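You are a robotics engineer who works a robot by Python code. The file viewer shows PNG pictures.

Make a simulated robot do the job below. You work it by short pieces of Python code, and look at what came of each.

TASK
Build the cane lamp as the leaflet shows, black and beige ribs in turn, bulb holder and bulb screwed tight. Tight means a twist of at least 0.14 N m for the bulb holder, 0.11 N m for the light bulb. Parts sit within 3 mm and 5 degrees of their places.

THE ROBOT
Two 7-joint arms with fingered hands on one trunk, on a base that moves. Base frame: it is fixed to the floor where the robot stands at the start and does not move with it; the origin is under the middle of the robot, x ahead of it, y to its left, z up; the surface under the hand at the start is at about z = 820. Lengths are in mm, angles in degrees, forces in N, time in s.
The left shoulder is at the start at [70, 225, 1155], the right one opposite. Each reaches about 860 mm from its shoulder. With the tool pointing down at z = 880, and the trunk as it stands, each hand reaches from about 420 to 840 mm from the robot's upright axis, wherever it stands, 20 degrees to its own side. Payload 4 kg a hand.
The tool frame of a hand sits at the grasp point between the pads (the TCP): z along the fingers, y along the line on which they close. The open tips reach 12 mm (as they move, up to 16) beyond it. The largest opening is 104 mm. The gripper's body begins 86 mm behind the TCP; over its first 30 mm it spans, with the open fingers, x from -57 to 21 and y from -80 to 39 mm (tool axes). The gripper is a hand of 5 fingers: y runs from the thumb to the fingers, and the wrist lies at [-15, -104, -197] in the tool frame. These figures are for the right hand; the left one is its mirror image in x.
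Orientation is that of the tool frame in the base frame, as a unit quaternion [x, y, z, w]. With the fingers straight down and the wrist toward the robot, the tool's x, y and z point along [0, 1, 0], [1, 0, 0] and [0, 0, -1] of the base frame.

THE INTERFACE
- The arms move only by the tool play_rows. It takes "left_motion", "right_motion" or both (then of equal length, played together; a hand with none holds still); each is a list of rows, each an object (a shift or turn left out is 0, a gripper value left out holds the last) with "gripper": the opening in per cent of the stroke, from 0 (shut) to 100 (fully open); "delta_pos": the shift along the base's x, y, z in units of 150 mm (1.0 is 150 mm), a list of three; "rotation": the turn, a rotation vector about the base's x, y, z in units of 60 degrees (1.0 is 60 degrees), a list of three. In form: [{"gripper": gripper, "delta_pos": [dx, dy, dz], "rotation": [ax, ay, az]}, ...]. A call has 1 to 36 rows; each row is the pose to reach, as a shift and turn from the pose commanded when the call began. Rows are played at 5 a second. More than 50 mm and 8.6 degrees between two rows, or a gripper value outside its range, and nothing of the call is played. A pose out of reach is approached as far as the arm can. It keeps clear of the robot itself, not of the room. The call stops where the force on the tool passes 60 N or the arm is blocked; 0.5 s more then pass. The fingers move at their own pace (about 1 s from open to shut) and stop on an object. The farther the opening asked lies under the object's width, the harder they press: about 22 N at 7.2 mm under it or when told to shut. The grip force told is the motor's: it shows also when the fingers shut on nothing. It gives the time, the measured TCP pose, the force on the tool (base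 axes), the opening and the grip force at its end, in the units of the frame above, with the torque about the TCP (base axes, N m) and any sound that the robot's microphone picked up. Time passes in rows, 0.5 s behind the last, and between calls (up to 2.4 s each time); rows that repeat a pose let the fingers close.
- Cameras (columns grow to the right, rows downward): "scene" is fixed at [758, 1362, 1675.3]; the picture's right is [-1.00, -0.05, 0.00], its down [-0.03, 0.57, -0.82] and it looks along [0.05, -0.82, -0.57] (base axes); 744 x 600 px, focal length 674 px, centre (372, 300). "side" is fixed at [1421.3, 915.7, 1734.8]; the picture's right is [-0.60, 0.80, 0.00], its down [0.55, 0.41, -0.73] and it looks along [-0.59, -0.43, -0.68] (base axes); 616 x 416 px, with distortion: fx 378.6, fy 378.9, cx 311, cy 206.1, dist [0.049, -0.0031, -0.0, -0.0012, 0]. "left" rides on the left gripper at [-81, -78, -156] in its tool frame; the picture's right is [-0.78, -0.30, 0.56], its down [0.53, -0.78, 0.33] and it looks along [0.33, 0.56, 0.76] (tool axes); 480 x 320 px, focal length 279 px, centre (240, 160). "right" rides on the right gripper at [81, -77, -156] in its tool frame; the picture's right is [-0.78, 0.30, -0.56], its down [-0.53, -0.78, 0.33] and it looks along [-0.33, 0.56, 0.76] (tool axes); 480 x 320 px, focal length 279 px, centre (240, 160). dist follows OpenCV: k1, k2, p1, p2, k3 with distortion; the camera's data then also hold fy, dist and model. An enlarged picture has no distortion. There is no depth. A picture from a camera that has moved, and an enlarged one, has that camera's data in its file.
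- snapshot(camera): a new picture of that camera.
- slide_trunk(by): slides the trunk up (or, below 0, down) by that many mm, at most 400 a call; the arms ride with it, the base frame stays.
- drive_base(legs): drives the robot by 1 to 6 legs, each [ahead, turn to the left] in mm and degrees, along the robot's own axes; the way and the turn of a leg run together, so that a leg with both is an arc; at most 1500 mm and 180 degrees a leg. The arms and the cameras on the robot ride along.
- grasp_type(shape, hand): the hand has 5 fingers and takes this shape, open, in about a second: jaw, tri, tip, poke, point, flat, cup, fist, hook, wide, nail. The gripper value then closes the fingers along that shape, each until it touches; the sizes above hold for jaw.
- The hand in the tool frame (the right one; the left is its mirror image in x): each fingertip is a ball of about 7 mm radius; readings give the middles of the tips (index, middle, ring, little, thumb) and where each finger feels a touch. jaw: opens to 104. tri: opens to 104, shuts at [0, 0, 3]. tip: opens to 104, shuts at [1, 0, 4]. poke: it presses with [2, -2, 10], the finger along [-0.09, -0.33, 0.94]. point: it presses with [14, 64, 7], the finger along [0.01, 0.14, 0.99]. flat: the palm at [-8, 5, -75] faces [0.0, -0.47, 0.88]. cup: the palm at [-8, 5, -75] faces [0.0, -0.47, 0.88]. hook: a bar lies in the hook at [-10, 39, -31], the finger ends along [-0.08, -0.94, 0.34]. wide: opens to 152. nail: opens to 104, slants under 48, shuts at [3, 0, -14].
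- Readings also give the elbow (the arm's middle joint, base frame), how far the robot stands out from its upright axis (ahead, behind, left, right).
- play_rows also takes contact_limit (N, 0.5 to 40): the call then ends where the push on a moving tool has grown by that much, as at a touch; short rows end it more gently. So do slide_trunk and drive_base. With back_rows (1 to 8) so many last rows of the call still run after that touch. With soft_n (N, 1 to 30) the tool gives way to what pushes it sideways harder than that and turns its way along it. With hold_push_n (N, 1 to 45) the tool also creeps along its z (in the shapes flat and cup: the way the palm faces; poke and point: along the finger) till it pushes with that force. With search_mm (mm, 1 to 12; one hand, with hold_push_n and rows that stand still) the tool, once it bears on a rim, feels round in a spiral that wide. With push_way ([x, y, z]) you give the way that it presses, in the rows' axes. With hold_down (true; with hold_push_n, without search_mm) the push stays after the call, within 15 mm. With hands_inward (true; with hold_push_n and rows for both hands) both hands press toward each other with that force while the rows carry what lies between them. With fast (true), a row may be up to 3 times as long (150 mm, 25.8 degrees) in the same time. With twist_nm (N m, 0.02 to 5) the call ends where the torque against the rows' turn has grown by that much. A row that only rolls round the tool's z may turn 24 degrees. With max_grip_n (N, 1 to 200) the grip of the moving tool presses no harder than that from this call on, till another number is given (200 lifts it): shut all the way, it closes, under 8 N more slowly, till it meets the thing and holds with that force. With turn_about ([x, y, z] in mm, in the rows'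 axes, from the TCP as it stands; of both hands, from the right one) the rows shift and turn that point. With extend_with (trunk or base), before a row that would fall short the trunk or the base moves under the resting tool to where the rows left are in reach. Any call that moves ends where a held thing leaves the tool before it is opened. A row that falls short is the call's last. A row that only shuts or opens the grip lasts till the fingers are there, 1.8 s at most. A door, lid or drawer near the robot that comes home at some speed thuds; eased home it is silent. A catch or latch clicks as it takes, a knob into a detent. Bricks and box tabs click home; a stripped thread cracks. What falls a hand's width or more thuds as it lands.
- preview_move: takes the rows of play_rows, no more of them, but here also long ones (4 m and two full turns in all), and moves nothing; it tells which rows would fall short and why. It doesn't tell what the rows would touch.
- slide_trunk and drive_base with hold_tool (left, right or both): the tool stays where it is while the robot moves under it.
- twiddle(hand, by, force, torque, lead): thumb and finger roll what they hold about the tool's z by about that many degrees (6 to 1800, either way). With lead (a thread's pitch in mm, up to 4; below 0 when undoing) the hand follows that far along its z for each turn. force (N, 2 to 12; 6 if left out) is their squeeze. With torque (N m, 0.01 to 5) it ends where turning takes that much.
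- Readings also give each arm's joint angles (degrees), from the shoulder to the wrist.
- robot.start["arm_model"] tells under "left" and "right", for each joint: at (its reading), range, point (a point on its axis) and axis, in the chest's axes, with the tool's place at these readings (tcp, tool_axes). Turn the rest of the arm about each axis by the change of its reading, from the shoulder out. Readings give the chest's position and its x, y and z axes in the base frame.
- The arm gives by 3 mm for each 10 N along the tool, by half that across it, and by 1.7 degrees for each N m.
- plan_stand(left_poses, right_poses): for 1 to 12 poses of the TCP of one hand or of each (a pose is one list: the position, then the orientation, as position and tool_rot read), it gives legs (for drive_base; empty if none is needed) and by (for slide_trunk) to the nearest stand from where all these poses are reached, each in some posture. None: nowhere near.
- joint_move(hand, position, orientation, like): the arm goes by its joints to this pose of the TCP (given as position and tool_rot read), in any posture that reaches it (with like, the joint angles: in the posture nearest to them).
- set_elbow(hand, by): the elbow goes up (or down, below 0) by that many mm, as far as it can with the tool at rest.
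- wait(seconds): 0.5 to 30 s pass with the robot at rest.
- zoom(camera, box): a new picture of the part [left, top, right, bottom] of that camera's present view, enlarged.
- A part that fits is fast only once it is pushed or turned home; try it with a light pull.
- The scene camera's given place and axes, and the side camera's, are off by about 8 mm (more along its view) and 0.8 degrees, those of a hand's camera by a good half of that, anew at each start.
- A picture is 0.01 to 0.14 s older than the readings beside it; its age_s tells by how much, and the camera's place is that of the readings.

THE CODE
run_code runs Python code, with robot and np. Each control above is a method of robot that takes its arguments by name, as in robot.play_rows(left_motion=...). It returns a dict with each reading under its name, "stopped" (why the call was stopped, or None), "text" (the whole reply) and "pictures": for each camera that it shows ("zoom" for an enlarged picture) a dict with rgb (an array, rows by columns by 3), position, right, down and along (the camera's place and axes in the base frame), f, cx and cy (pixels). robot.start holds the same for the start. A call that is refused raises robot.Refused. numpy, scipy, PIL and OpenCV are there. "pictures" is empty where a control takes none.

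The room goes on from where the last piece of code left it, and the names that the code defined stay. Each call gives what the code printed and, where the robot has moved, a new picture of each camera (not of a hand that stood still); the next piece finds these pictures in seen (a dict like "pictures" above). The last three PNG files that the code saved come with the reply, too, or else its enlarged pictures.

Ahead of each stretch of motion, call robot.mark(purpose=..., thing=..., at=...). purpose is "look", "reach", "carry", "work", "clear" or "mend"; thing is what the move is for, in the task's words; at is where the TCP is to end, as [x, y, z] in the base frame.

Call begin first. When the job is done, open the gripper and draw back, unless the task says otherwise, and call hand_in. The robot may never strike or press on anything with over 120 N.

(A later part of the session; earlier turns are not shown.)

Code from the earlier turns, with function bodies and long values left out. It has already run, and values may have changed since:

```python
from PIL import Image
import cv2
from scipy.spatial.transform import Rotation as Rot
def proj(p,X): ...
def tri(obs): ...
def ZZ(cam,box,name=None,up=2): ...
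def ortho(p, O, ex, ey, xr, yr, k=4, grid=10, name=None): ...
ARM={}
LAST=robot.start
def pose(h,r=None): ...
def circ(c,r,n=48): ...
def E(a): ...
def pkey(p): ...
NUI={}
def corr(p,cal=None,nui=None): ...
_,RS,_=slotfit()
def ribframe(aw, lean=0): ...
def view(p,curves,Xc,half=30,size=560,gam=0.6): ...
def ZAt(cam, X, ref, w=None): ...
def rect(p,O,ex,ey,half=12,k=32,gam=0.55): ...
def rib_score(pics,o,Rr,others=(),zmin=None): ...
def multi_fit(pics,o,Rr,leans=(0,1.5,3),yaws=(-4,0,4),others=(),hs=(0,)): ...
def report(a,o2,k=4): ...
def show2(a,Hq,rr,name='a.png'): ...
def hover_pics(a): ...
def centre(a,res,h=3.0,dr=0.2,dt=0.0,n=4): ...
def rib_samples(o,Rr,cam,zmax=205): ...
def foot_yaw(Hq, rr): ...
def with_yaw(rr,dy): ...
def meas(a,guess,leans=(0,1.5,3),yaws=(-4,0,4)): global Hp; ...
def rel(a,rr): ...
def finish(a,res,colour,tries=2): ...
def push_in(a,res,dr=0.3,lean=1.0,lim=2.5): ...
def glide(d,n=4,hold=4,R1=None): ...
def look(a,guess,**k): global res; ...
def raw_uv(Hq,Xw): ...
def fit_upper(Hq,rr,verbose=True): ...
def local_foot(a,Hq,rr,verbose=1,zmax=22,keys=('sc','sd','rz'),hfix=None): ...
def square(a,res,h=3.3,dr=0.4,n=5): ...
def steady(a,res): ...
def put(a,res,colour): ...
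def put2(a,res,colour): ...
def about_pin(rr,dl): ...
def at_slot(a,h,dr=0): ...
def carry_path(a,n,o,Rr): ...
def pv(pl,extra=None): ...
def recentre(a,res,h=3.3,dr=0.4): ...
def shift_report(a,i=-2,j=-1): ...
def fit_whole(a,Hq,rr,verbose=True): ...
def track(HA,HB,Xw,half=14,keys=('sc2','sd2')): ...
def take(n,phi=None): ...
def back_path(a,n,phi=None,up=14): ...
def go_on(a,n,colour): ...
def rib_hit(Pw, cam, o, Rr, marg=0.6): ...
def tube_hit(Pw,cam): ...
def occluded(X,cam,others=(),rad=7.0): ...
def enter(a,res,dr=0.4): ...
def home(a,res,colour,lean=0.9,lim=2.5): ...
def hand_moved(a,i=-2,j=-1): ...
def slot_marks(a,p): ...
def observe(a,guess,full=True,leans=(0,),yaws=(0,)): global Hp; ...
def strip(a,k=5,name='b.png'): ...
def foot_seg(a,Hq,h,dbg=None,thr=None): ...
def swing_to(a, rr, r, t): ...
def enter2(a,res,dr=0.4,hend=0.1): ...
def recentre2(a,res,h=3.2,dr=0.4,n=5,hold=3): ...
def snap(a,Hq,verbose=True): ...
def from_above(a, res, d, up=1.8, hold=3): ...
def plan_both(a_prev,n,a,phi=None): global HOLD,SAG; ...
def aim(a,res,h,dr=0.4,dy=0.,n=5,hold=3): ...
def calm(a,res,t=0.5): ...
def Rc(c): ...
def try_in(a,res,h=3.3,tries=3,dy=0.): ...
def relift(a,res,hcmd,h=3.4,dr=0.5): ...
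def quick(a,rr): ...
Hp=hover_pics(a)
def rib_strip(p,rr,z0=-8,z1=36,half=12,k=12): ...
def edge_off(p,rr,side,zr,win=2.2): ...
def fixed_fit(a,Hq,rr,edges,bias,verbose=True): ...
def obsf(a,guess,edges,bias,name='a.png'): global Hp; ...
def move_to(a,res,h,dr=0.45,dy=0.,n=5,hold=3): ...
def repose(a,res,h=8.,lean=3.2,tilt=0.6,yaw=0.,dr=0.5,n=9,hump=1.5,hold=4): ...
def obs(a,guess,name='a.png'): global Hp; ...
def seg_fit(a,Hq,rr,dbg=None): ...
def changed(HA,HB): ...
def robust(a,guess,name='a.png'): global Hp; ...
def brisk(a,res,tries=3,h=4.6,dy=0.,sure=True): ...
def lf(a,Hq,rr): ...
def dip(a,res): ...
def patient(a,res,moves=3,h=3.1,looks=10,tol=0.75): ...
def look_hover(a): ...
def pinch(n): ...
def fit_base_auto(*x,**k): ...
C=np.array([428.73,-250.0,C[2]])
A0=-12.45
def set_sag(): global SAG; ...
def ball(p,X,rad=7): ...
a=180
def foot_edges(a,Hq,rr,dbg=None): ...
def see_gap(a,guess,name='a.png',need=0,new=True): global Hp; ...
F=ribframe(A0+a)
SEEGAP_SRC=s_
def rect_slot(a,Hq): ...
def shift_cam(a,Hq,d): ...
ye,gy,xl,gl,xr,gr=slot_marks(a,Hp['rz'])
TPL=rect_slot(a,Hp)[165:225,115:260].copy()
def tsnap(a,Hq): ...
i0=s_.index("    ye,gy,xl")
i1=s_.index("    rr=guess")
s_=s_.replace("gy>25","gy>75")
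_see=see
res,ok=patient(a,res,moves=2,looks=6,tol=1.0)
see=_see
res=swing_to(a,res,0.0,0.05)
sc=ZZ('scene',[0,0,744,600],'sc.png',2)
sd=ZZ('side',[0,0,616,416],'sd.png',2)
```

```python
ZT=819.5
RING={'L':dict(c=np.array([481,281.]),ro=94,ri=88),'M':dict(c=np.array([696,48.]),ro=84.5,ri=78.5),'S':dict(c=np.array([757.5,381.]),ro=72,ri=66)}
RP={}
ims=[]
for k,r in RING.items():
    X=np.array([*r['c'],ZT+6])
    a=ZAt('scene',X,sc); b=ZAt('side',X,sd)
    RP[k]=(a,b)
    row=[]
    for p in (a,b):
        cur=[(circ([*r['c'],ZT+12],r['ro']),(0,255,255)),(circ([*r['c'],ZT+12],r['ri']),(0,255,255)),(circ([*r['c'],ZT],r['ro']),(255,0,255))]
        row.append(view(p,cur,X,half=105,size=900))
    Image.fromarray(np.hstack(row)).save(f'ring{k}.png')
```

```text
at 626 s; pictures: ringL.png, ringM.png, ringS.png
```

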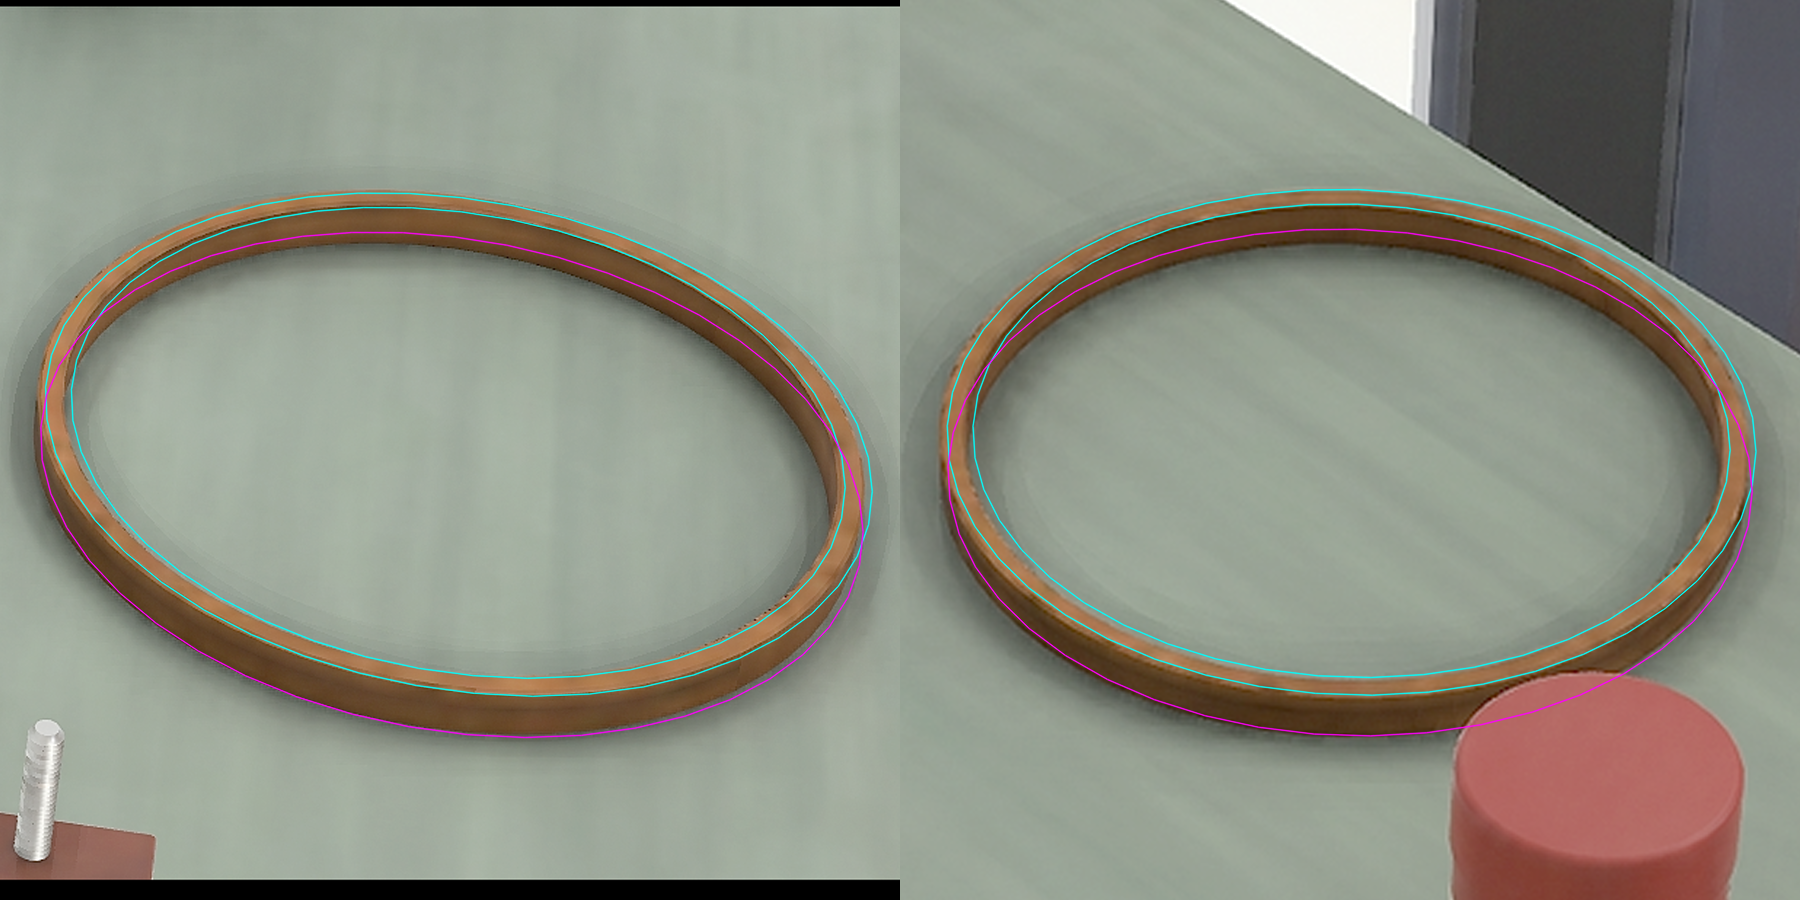

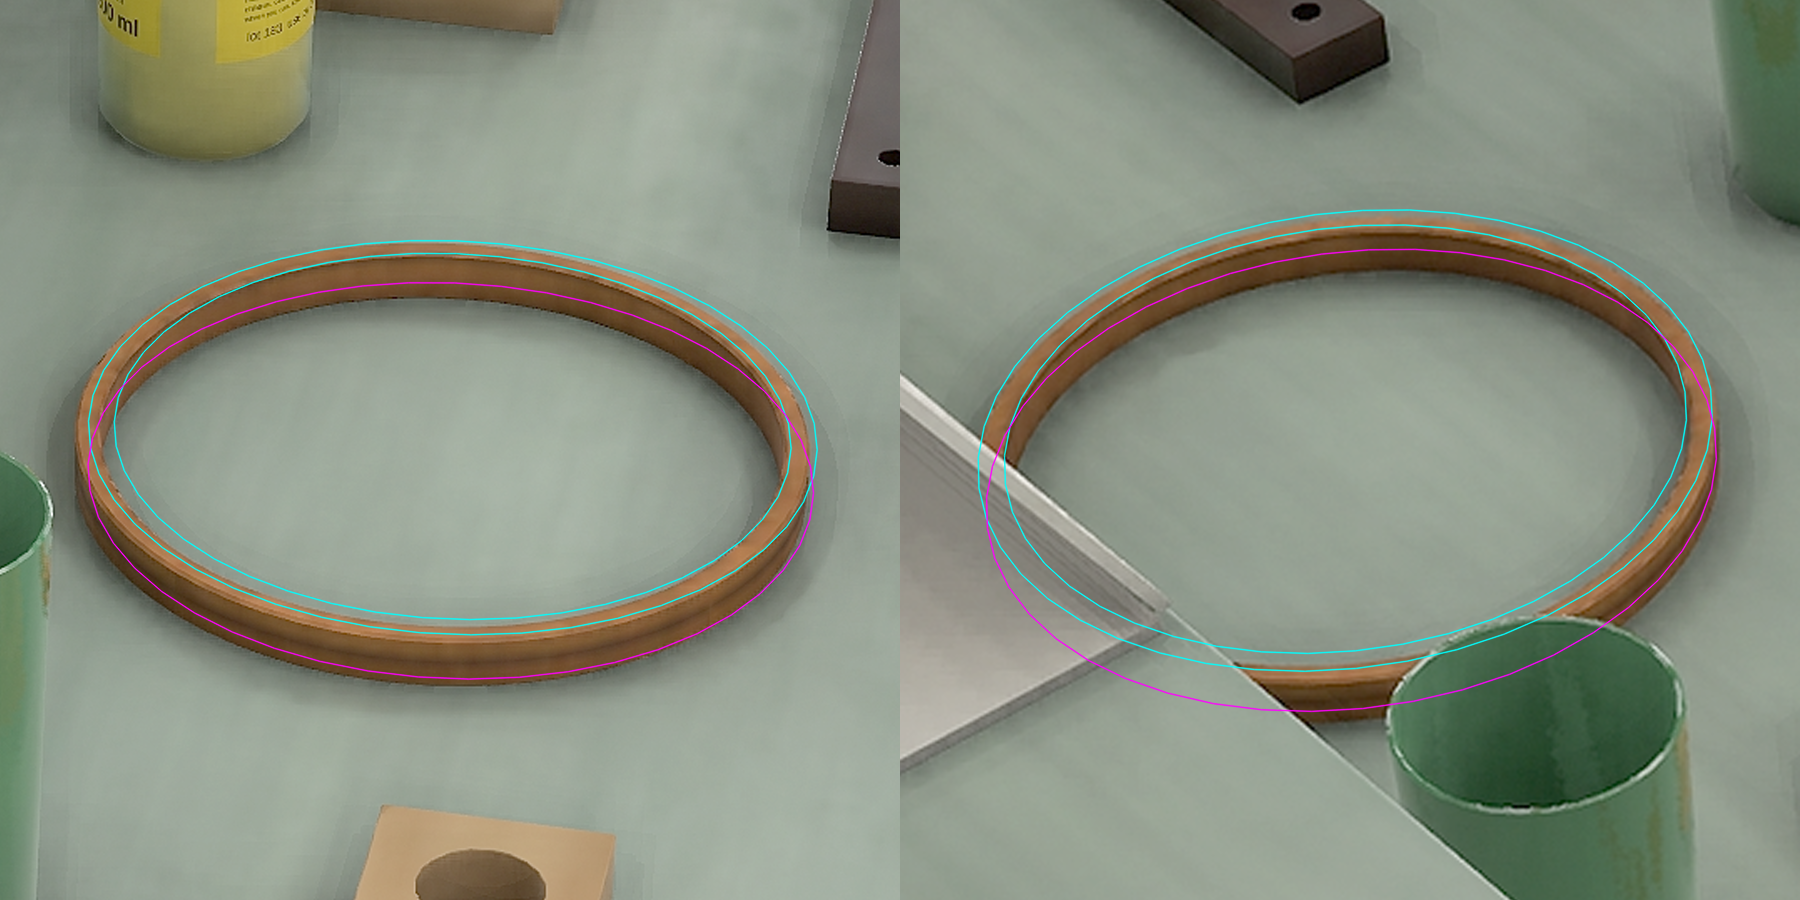

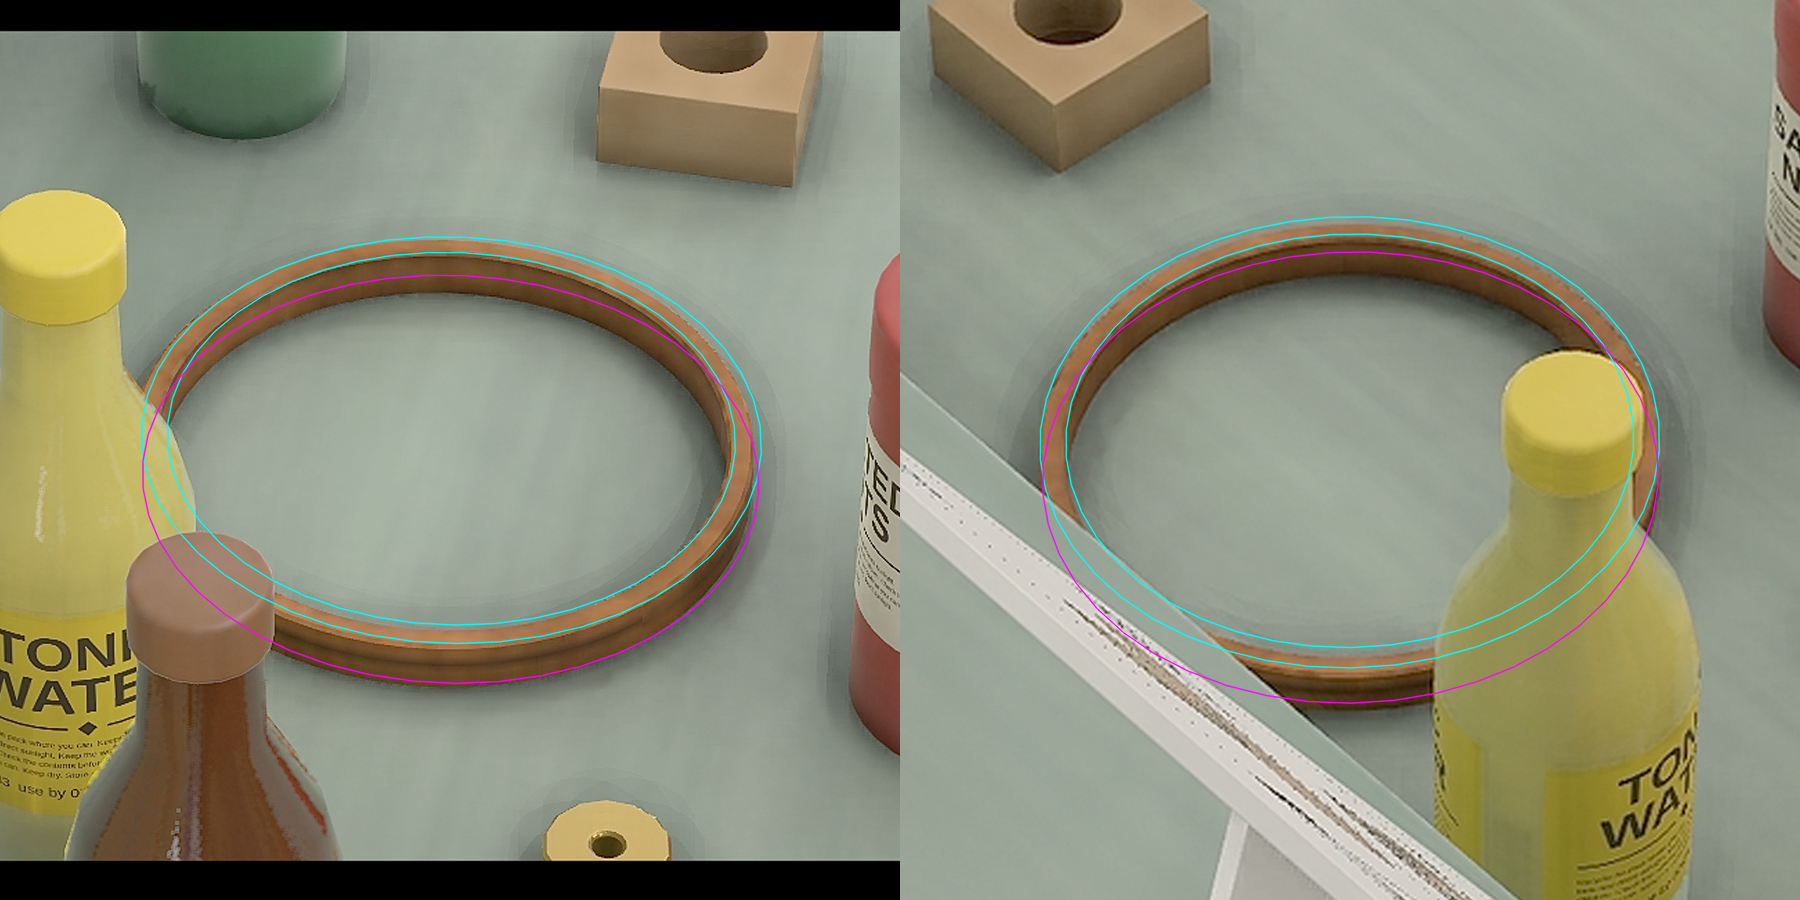

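```python
from scipy.optimize import least_squares
from scipy.ndimage import map_coordinates,gaussian_filter
def ring_sil(c,par,nrm=None,n=120):
    # silhouette samples: returns list of (angle, radius sign, top?)
    x,y,z,ro,ri,hh=par
    a=np.linspace(0,2*np.pi,n,endpoint=False); e=np.stack([np.cos(a),np.sin(a),0*a],1)
    cen=np.array([x,y,z]); out=[]
    for r,sg in((ro,1),(ri,-1)):
        P=cen+r*e; facing=np.einsum('ij,ij->i',sg*e,c['position']-P)>0
        zz=np.where(facing,0,hh)
        out.append((a,np.full(n,sg),~facing))
    return [np.concatenate(k) for k in zip(*out)]
def ring_pts(par,a,sg,top,tilt=(0,0),d=0):
    x,y,z,ro,ri,hh=par
    r=np.where(sg>0,ro,ri)+sg*d
    P=np.stack([r*np.cos(a),r*np.sin(a),np.where(top,hh,0)],1)
    return np.array([x,y,z])+Rot.from_rotvec(np.radians([tilt[0],tilt[1],0])).apply(P)
def ring_edges(p,par,tilt=(0,0),W=4.0):
    c=corr(p); im=p['rgb'].astype(float); s=(im[...,0]-im[...,1])/(im.sum(2)+30); s=gaussian_filter(s,0.7)
    a,sg,top=ring_sil(c,par)
    u0=proj(c,ring_pts(par,a,sg,top,tilt)); u1=proj(c,ring_pts(par,a+0.01,sg,top,tilt)); un=proj(c,ring_pts(par,a,sg,top,tilt,1.0))
    t=u1-u0; t/=np.linalg.norm(t,axis=1)[:,None]; nn=np.stack([t[:,1],-t[:,0]],1); nn*=np.sign(np.einsum('ij,ij->i',nn,un-u0))[:,None]
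    sc_=c['f']/((np.array(par[:3])-c['position'])@c['along']); ts=np.linspace(-W,W,65)*sc_
    U=u0[:,None]+ts[None,:,None]*nn[:,None]
    v=map_coordinates(s,[U[...,1]-0.0,U[...,0]-0.0],order=1,cval=np.nan)
    lum=map_coordinates(gaussian_filter(im[...,1],0.7),[U[...,1],U[...,0]],order=1,cval=np.nan)
    res=[]
    for i in range(len(a)):
        if np.isnan(v[i]).any(): continue
        o=v[i,-6:].mean()
        if not(-0.09<o<0.005) or v[i].max()<0.05: continue
        k=np.where(v[i]>(o+min(v[i].max(),0.11))/2)[0].max()
        if k>=60: continue
        res.append((a[i],sg[i],top[i],*(u0[i]+ts[k]*nn[i]),*nn[i]))
    return c,np.array(res),sc_
def fit_ring(pics,par,free=(0,1,3,4,5),tilt=None,it=3,W=4.0):
    par=np.array(par,float); tl=np.zeros(2) if tilt is None else np.array(tilt,float)
    for j in range(it):
        Ed=[ring_edges(p,par,tl,W if j==0 else 2.5) for p in pics]
        def f(x):
            q=par.copy(); q[list(free)]=x[:len(free)]; t=x[len(free):] if tilt is not None else tl
            return np.concatenate([np.einsum('ij,ij->i',proj(c,ring_pts(q,e[:,0],e[:,1],e[:,2]>0,t))-e[:,3:5],e[:,5:7])/s for c,e,s in Ed if len(e)])
        r=least_squares(f,np.r_[par[list(free)],tl if tilt is not None else []],loss='cauchy',f_scale=0.3)
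        par[list(free)]=r.x[:len(free)]
        if tilt is not None: tl=r.x[len(free):]
    return par,tl,np.median(abs(r.fun)),[len(e[1]) for e in Ed]
for k,r in RING.items():
    p0=[*(r['c']+[2,1]),ZT,r['ro'],r['ri'],12]
    for nm,ps,fr in(('both',RP[k],(0,1,2,3,4,5)),('both z',RP[k],(0,1,3,4,5)),('scene',RP[k][:1],(0,1,3,4,5)),('side',RP[k][1:],(0,1,3,4,5))):
        o=fit_ring(ps,p0,fr); print(k,nm,o[0].round(2),round(o[2],2),o[3])
```

```text
L both [482.54 279.76 819.79  94.23  87.98  11.9 ] 0.16 [240, 229]
L both z [482.45 279.6  819.5   94.17  88.09  12.2 ] 0.16 [240, 229]
L scene [482.64 279.68 819.5   94.19  88.13  11.84] 0.07 [240]
L side [481.97 279.22 819.5   94.44  87.89  11.74] 0.08 [230]
M both [698.6   50.24 819.89  85.26  79.12  12.04] 0.08 [239, 165]
M both z [698.52  49.95 819.5   85.17  79.29  12.33] 0.08 [238, 165]
M scene [698.6   49.75 819.5   85.21  79.24  12.1 ] 0.08 [238]
M side [698.19  49.75 819.5   85.42  79.03  11.91] 0.08 [165]
S both [759.51 382.23 819.91  72.33  66.01  11.59] 0.08 [194, 145]
S both z [759.46 382.03 819.5   72.21  66.16  12.01] 0.08 [194, 145]
S scene [759.6  381.95 819.5   72.25  66.17  11.76] 0.07 [194]
S side [759.1  381.8  819.5   72.47  65.89  11.46] 0.08 [145]
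at 626 s; pictures: none, as the robot has not moved
```

```python
RING['L'].update(c=np.array([482.5,279.7]),ro=94.2,ri=88.0)
RING['M'].update(c=np.array([698.6,50.0]),ro=85.2,ri=79.1)
RING['S'].update(c=np.array([759.5,382.1]),ro=72.3,ri=66.1)
print(LAST['text'])
print([k for k in LAST.keys()])
print({h:ARM[h]['rng'] for h in ARM})
a=ZZ('scene',[300,150,640,480]); b=ZZ('side',[150,100,450,310])
i1=ortho(a,[0,0,ZT],[0,-1,0],[1,0,0],(-620,260),(330,930),k=1.8,grid=50,name='o1.png')
i2=ortho(b,[0,0,ZT],[0,-1,0],[1,0,0],(-620,260),(330,930),k=1.8,grid=50,name='o2.png')
OV=(a,b)
```

```text
time: 626.0
left_position: [349.2, 370.6, 1069.6]
left_tool_rot: [0.767, 0.641, 0.0, 0.005]
left_wrist_force: [0.8, 0.4, 0.1]
left_moment: [-0.03, 0.03, -0.01]
left_grip_width: 96.2
left_grasp_force: 0.1
left_shape: tri
left_fingertips: [[-8.1, 52.4, 5.3], [7.6, 54.4, 3.7], [24.8, -6.4, -56.4], [35.7, -7.9, -60.9], [0.6, -55.6, 3.1]]
left_joint angles: [45.3, 98.5, -88.6, 130.7, 21.5, -27.3, 64.0]
left_elbow: [51.0, 553.8, 1454.1]
right_position: [392.4, -242.6, 1054.7]
right_tool_rot: [-0.568, 0.777, 0.263, -0.064]
right_wrist_force: [-0.3, 0.1, 2.0]
right_moment: [0.03, 0.03, 0.01]
right_grip_width: 3.8
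right_grasp_force: 4.4
right_shape: tip
right_fingertips: [[0.8, 9.4, 5.2], [-8.5, -3.1, -55.9], [-25.6, -4.7, -63.6], [-37.0, -5.3, -68.9], [0.5, -11.9, 3.2]]
right_touch: [[0.9, 6.5, 5.0], -, -, -, [0.7, -5.9, 3.0]]
right_joint angles: [58.9, 39.9, -82.9, 63.5, 124.9, -113.0, -141.2]
right_elbow: [297.6, -421.7, 1296.5]
right joints allow a turn about the tool's z of: [300.0, -30.0]
trunk travel left (down, up): [-929.0, 11.0]
robot x, y, heading: [-0.7, 0.5, -0.3]
stands out: [617.0, 270.0, 621.0, 488.0]
chest position: [0.1, -0.2, 1433.6]
chest axes: [[1.0, 0.0, -0.0001], [0.0, 1.0, -0.0001], [0.0001, 0.0001, 1.0]]
stopped in row 15 (right hand): the force on the tool changed by as much as was asked; the commanded pose now lies on the row's line, as far along as the tool got
['stopped', 'text', 'time', 'left_position', 'left_tool_rot', 'left_wrist_force', 'left_moment', 'left_grip_width', 'left_grasp_force', 'left_shape', 'left_fingertips', 'left_joint angles', 'left_elbow', 'right_position', 'right_tool_rot', 'right_wrist_force', 'right_moment', 'right_grip_width', 'right_grasp_force', 'right_shape', 'right_fingertips', 'right_touch', 'right_joint angles', 'right_elbow', "right joints allow a turn about the tool's z of", 'trunk travel left (down, up)', 'robot x, y, heading', 'stands out', 'chest position', 'chest axes', 'stopped in row 15 (right hand)', 'pictures']
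{'left': array([[ -66.,  170.],
       [ -23.,  147.],
       [-147.,  147.],
       [   2.,  144.],
       [-164.,  164.],
       [-115.,  115.],
       [-172.,  172.]]), 'right': array([[ -66.,  170.],
       [ -23.,  147.],
       [-147.,  147.],
       [   2.,  144.],
       [-164.,  164.],
       [-115.,  115.],
       [-172.,  172.]])}
at 626 s; pictures: o1.png, o2.png
```

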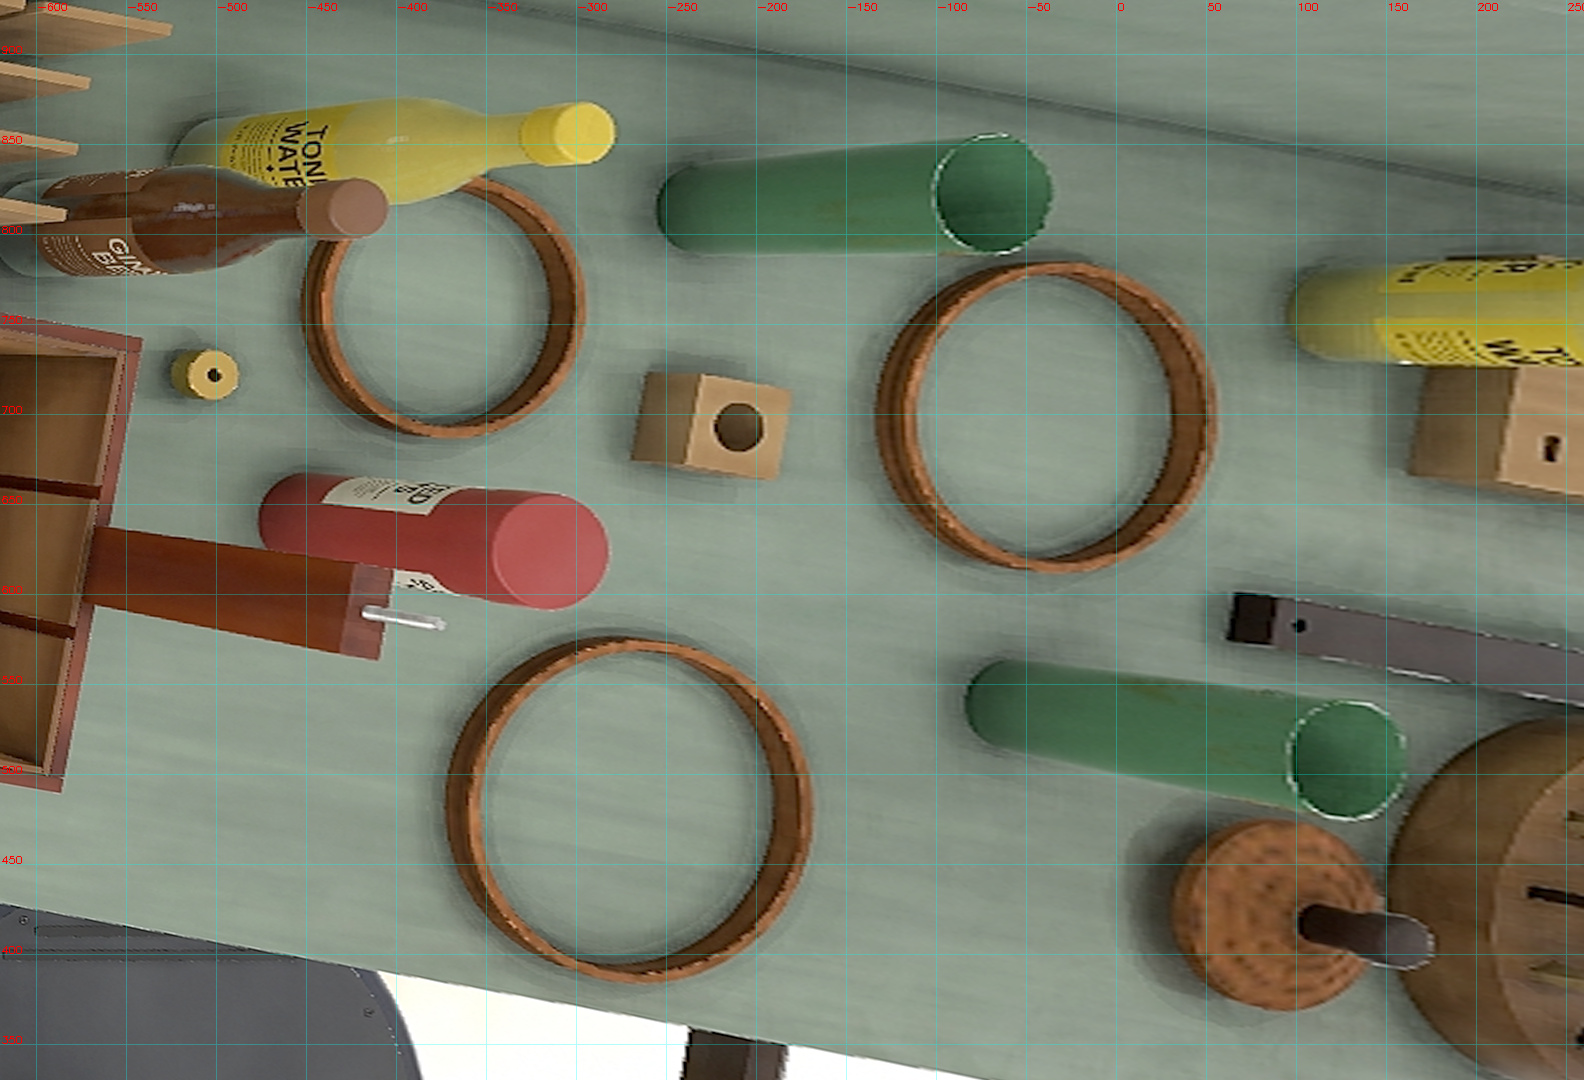

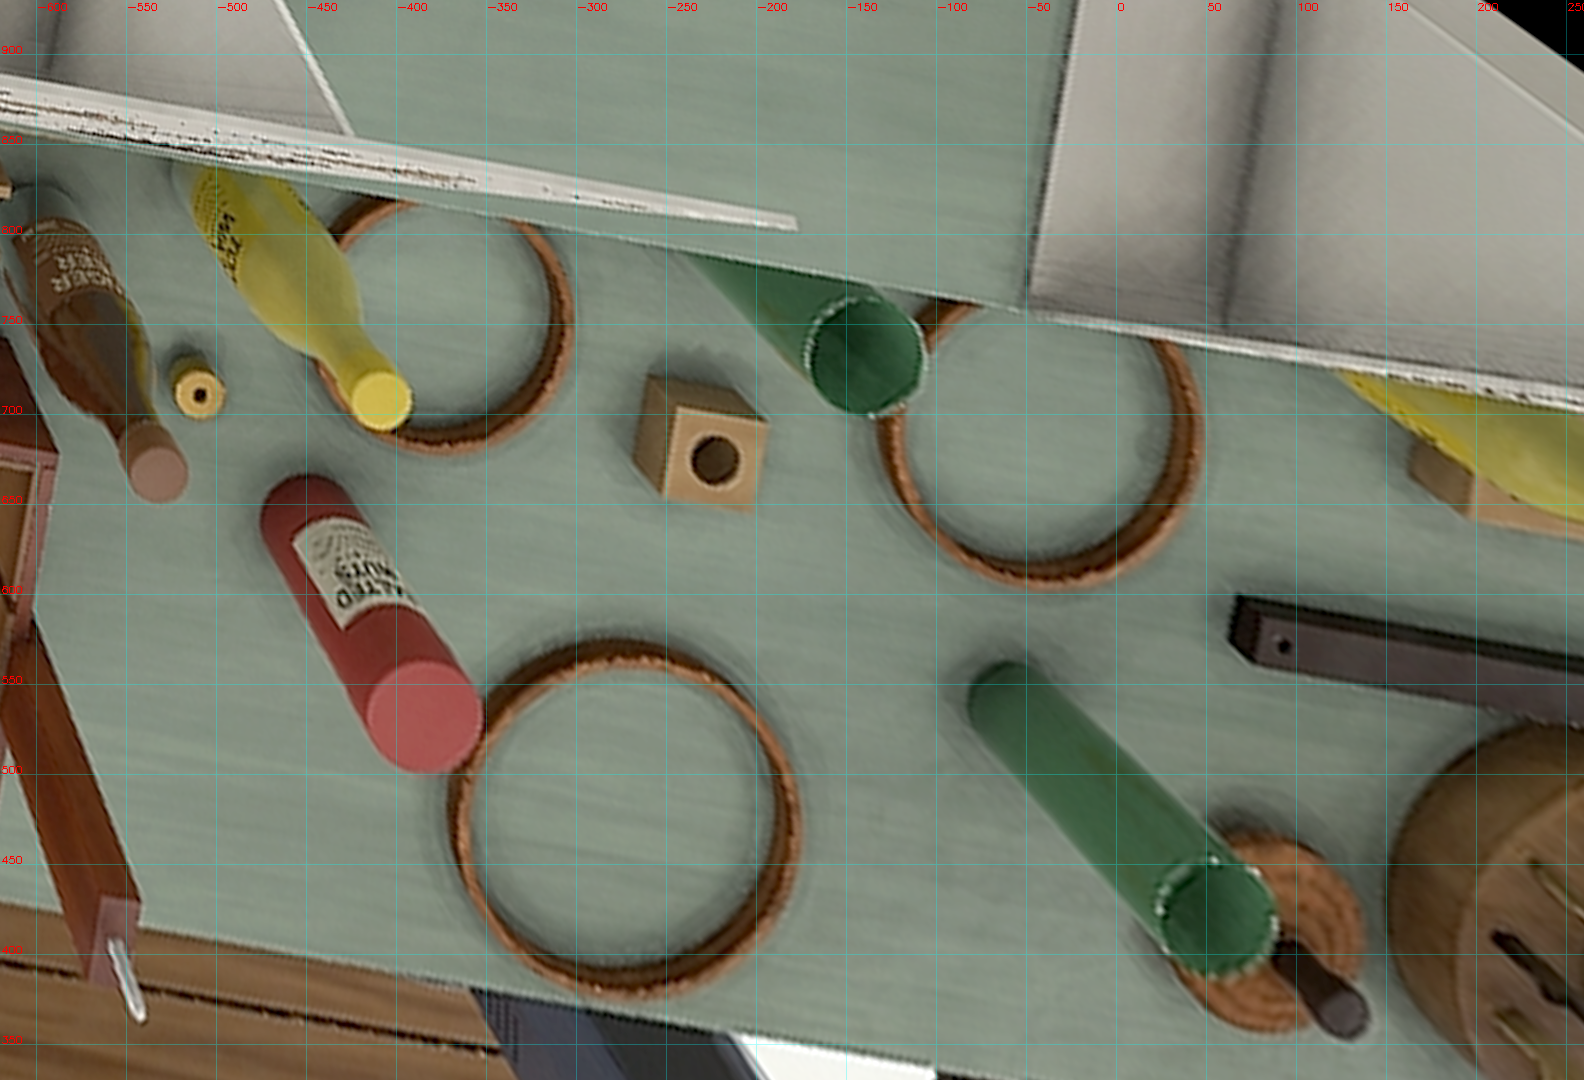

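```python
def o2w(u,v): return np.array([930-v/1.8,620-u/1.8,ZT])
def tri2(uv1,uv2):
    a,b=OV; u1=proj(corr(a),o2w(*uv1)); u2=proj(corr(b),o2w(*uv2))
    return tri([(a,*u1),(b,*u2)])
for nm,u1,u2 in[('cup1',(1346,760),(1217,916)),('cup2',(993,193),(866,356)),('can',(551,552),(425,716)),('yb2',(584,132),(382,400)),('bb',(358,208),(160,474)),('knob',(1405,942),(1345,1013)),('stand',(739,427),(716,460)),('post',(441,624),(142,1020)),('nut',(214,375),(200,395))]:
    print(nm,tri2(u1,u2))
pr,Rr=pose('right'); pl_,Rl=pose('left')
a=ZAt('scene',pr+Rr@[0,-50,-110],sc,w=170); b=ZAt('side',pr+Rr@[0,-50,-110],sd,w=130)
def box(p,R,lo,hi):
    c=[[lo[0],lo[1]],[hi[0],lo[1]],[hi[0],hi[1]],[lo[0],hi[1]],[lo[0],lo[1]]]
    return [np.array([p+R@[x,y,z] for x,y in c]) for z in(lo[2],hi[2])]
def crs(X,s=6): return [np.array([X-s*e,X+s*e]) for e in np.eye(3)]
cur=[(k,(0,255,255)) for k in box(pr,Rr,[-57,-80,-116],[21,39,-86])]+[(k,(255,0,0)) for X in([81,-77,-156],[-15,-104,-197],[0,0,0]) for k in crs(pr+Rr@X)]
Image.fromarray(np.hstack([view(p,cur,pr+Rr@[0,-50,-110],half=170,size=800) for p in(a,b)])).save('h1.png')
a=ZAt('scene',pl_+Rl@[0,-50,-110],sc,w=260); b=ZAt('side',pl_+Rl@[0,-50,-110],sd,w=150)
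cur=[(k,(0,255,255)) for k in box(pl_,Rl,[-21,-80,-116],[57,39,-86])]+[(k,(255,0,0)) for X in([-81,-77,-156],[15,-104,-197],[0,0,0]) for k in crs(pl_+Rl@X)]
Image.fromarray(np.hstack([view(p,cur,pl_+Rl@[0,-50,-110],half=170,size=800) for p in(a,b)])).save('h2.png')
```

```text
cup1 (array([535.95,  52.48, 932.73]), [array([ 0.1, -0.3]), array([0.1, 0.2])])
cup2 (array([810.88, 223.24, 929.83]), [array([ 0.5, -1.2]), array([0.2, 0.9])])
can (array([637.16, 441.51, 931.6 ]), [array([-0. , -0.1]), array([0., 0.])])
yb2 (array([834.25, 492.79, 984.43]), [array([ 0.5, -1.1]), array([0.2, 0.8])])
bb (array([800.22, 593.88, 983.29]), [array([ 0.4, -0.8]), array([0.1, 0.5])])
knob (array([425.35, -72.45, 879.84]), [array([-0.1,  0. ]), array([ 0. , -0.1])])
stand (array([690.44, 231.86, 845.2 ]), [array([ 0.3, -0.7]), array([0.1, 0.5])])
post (array([ 626.39,  630.14, 1048.26]), [array([ 0.2, -0.6]), array([0. , 0.3])])
nut (array([718.28, 506.55, 833.07]), [array([-0.1, -0. ]), array([ 0., -0.])])
at 626 s; pictures: h1.png, h2.png
```

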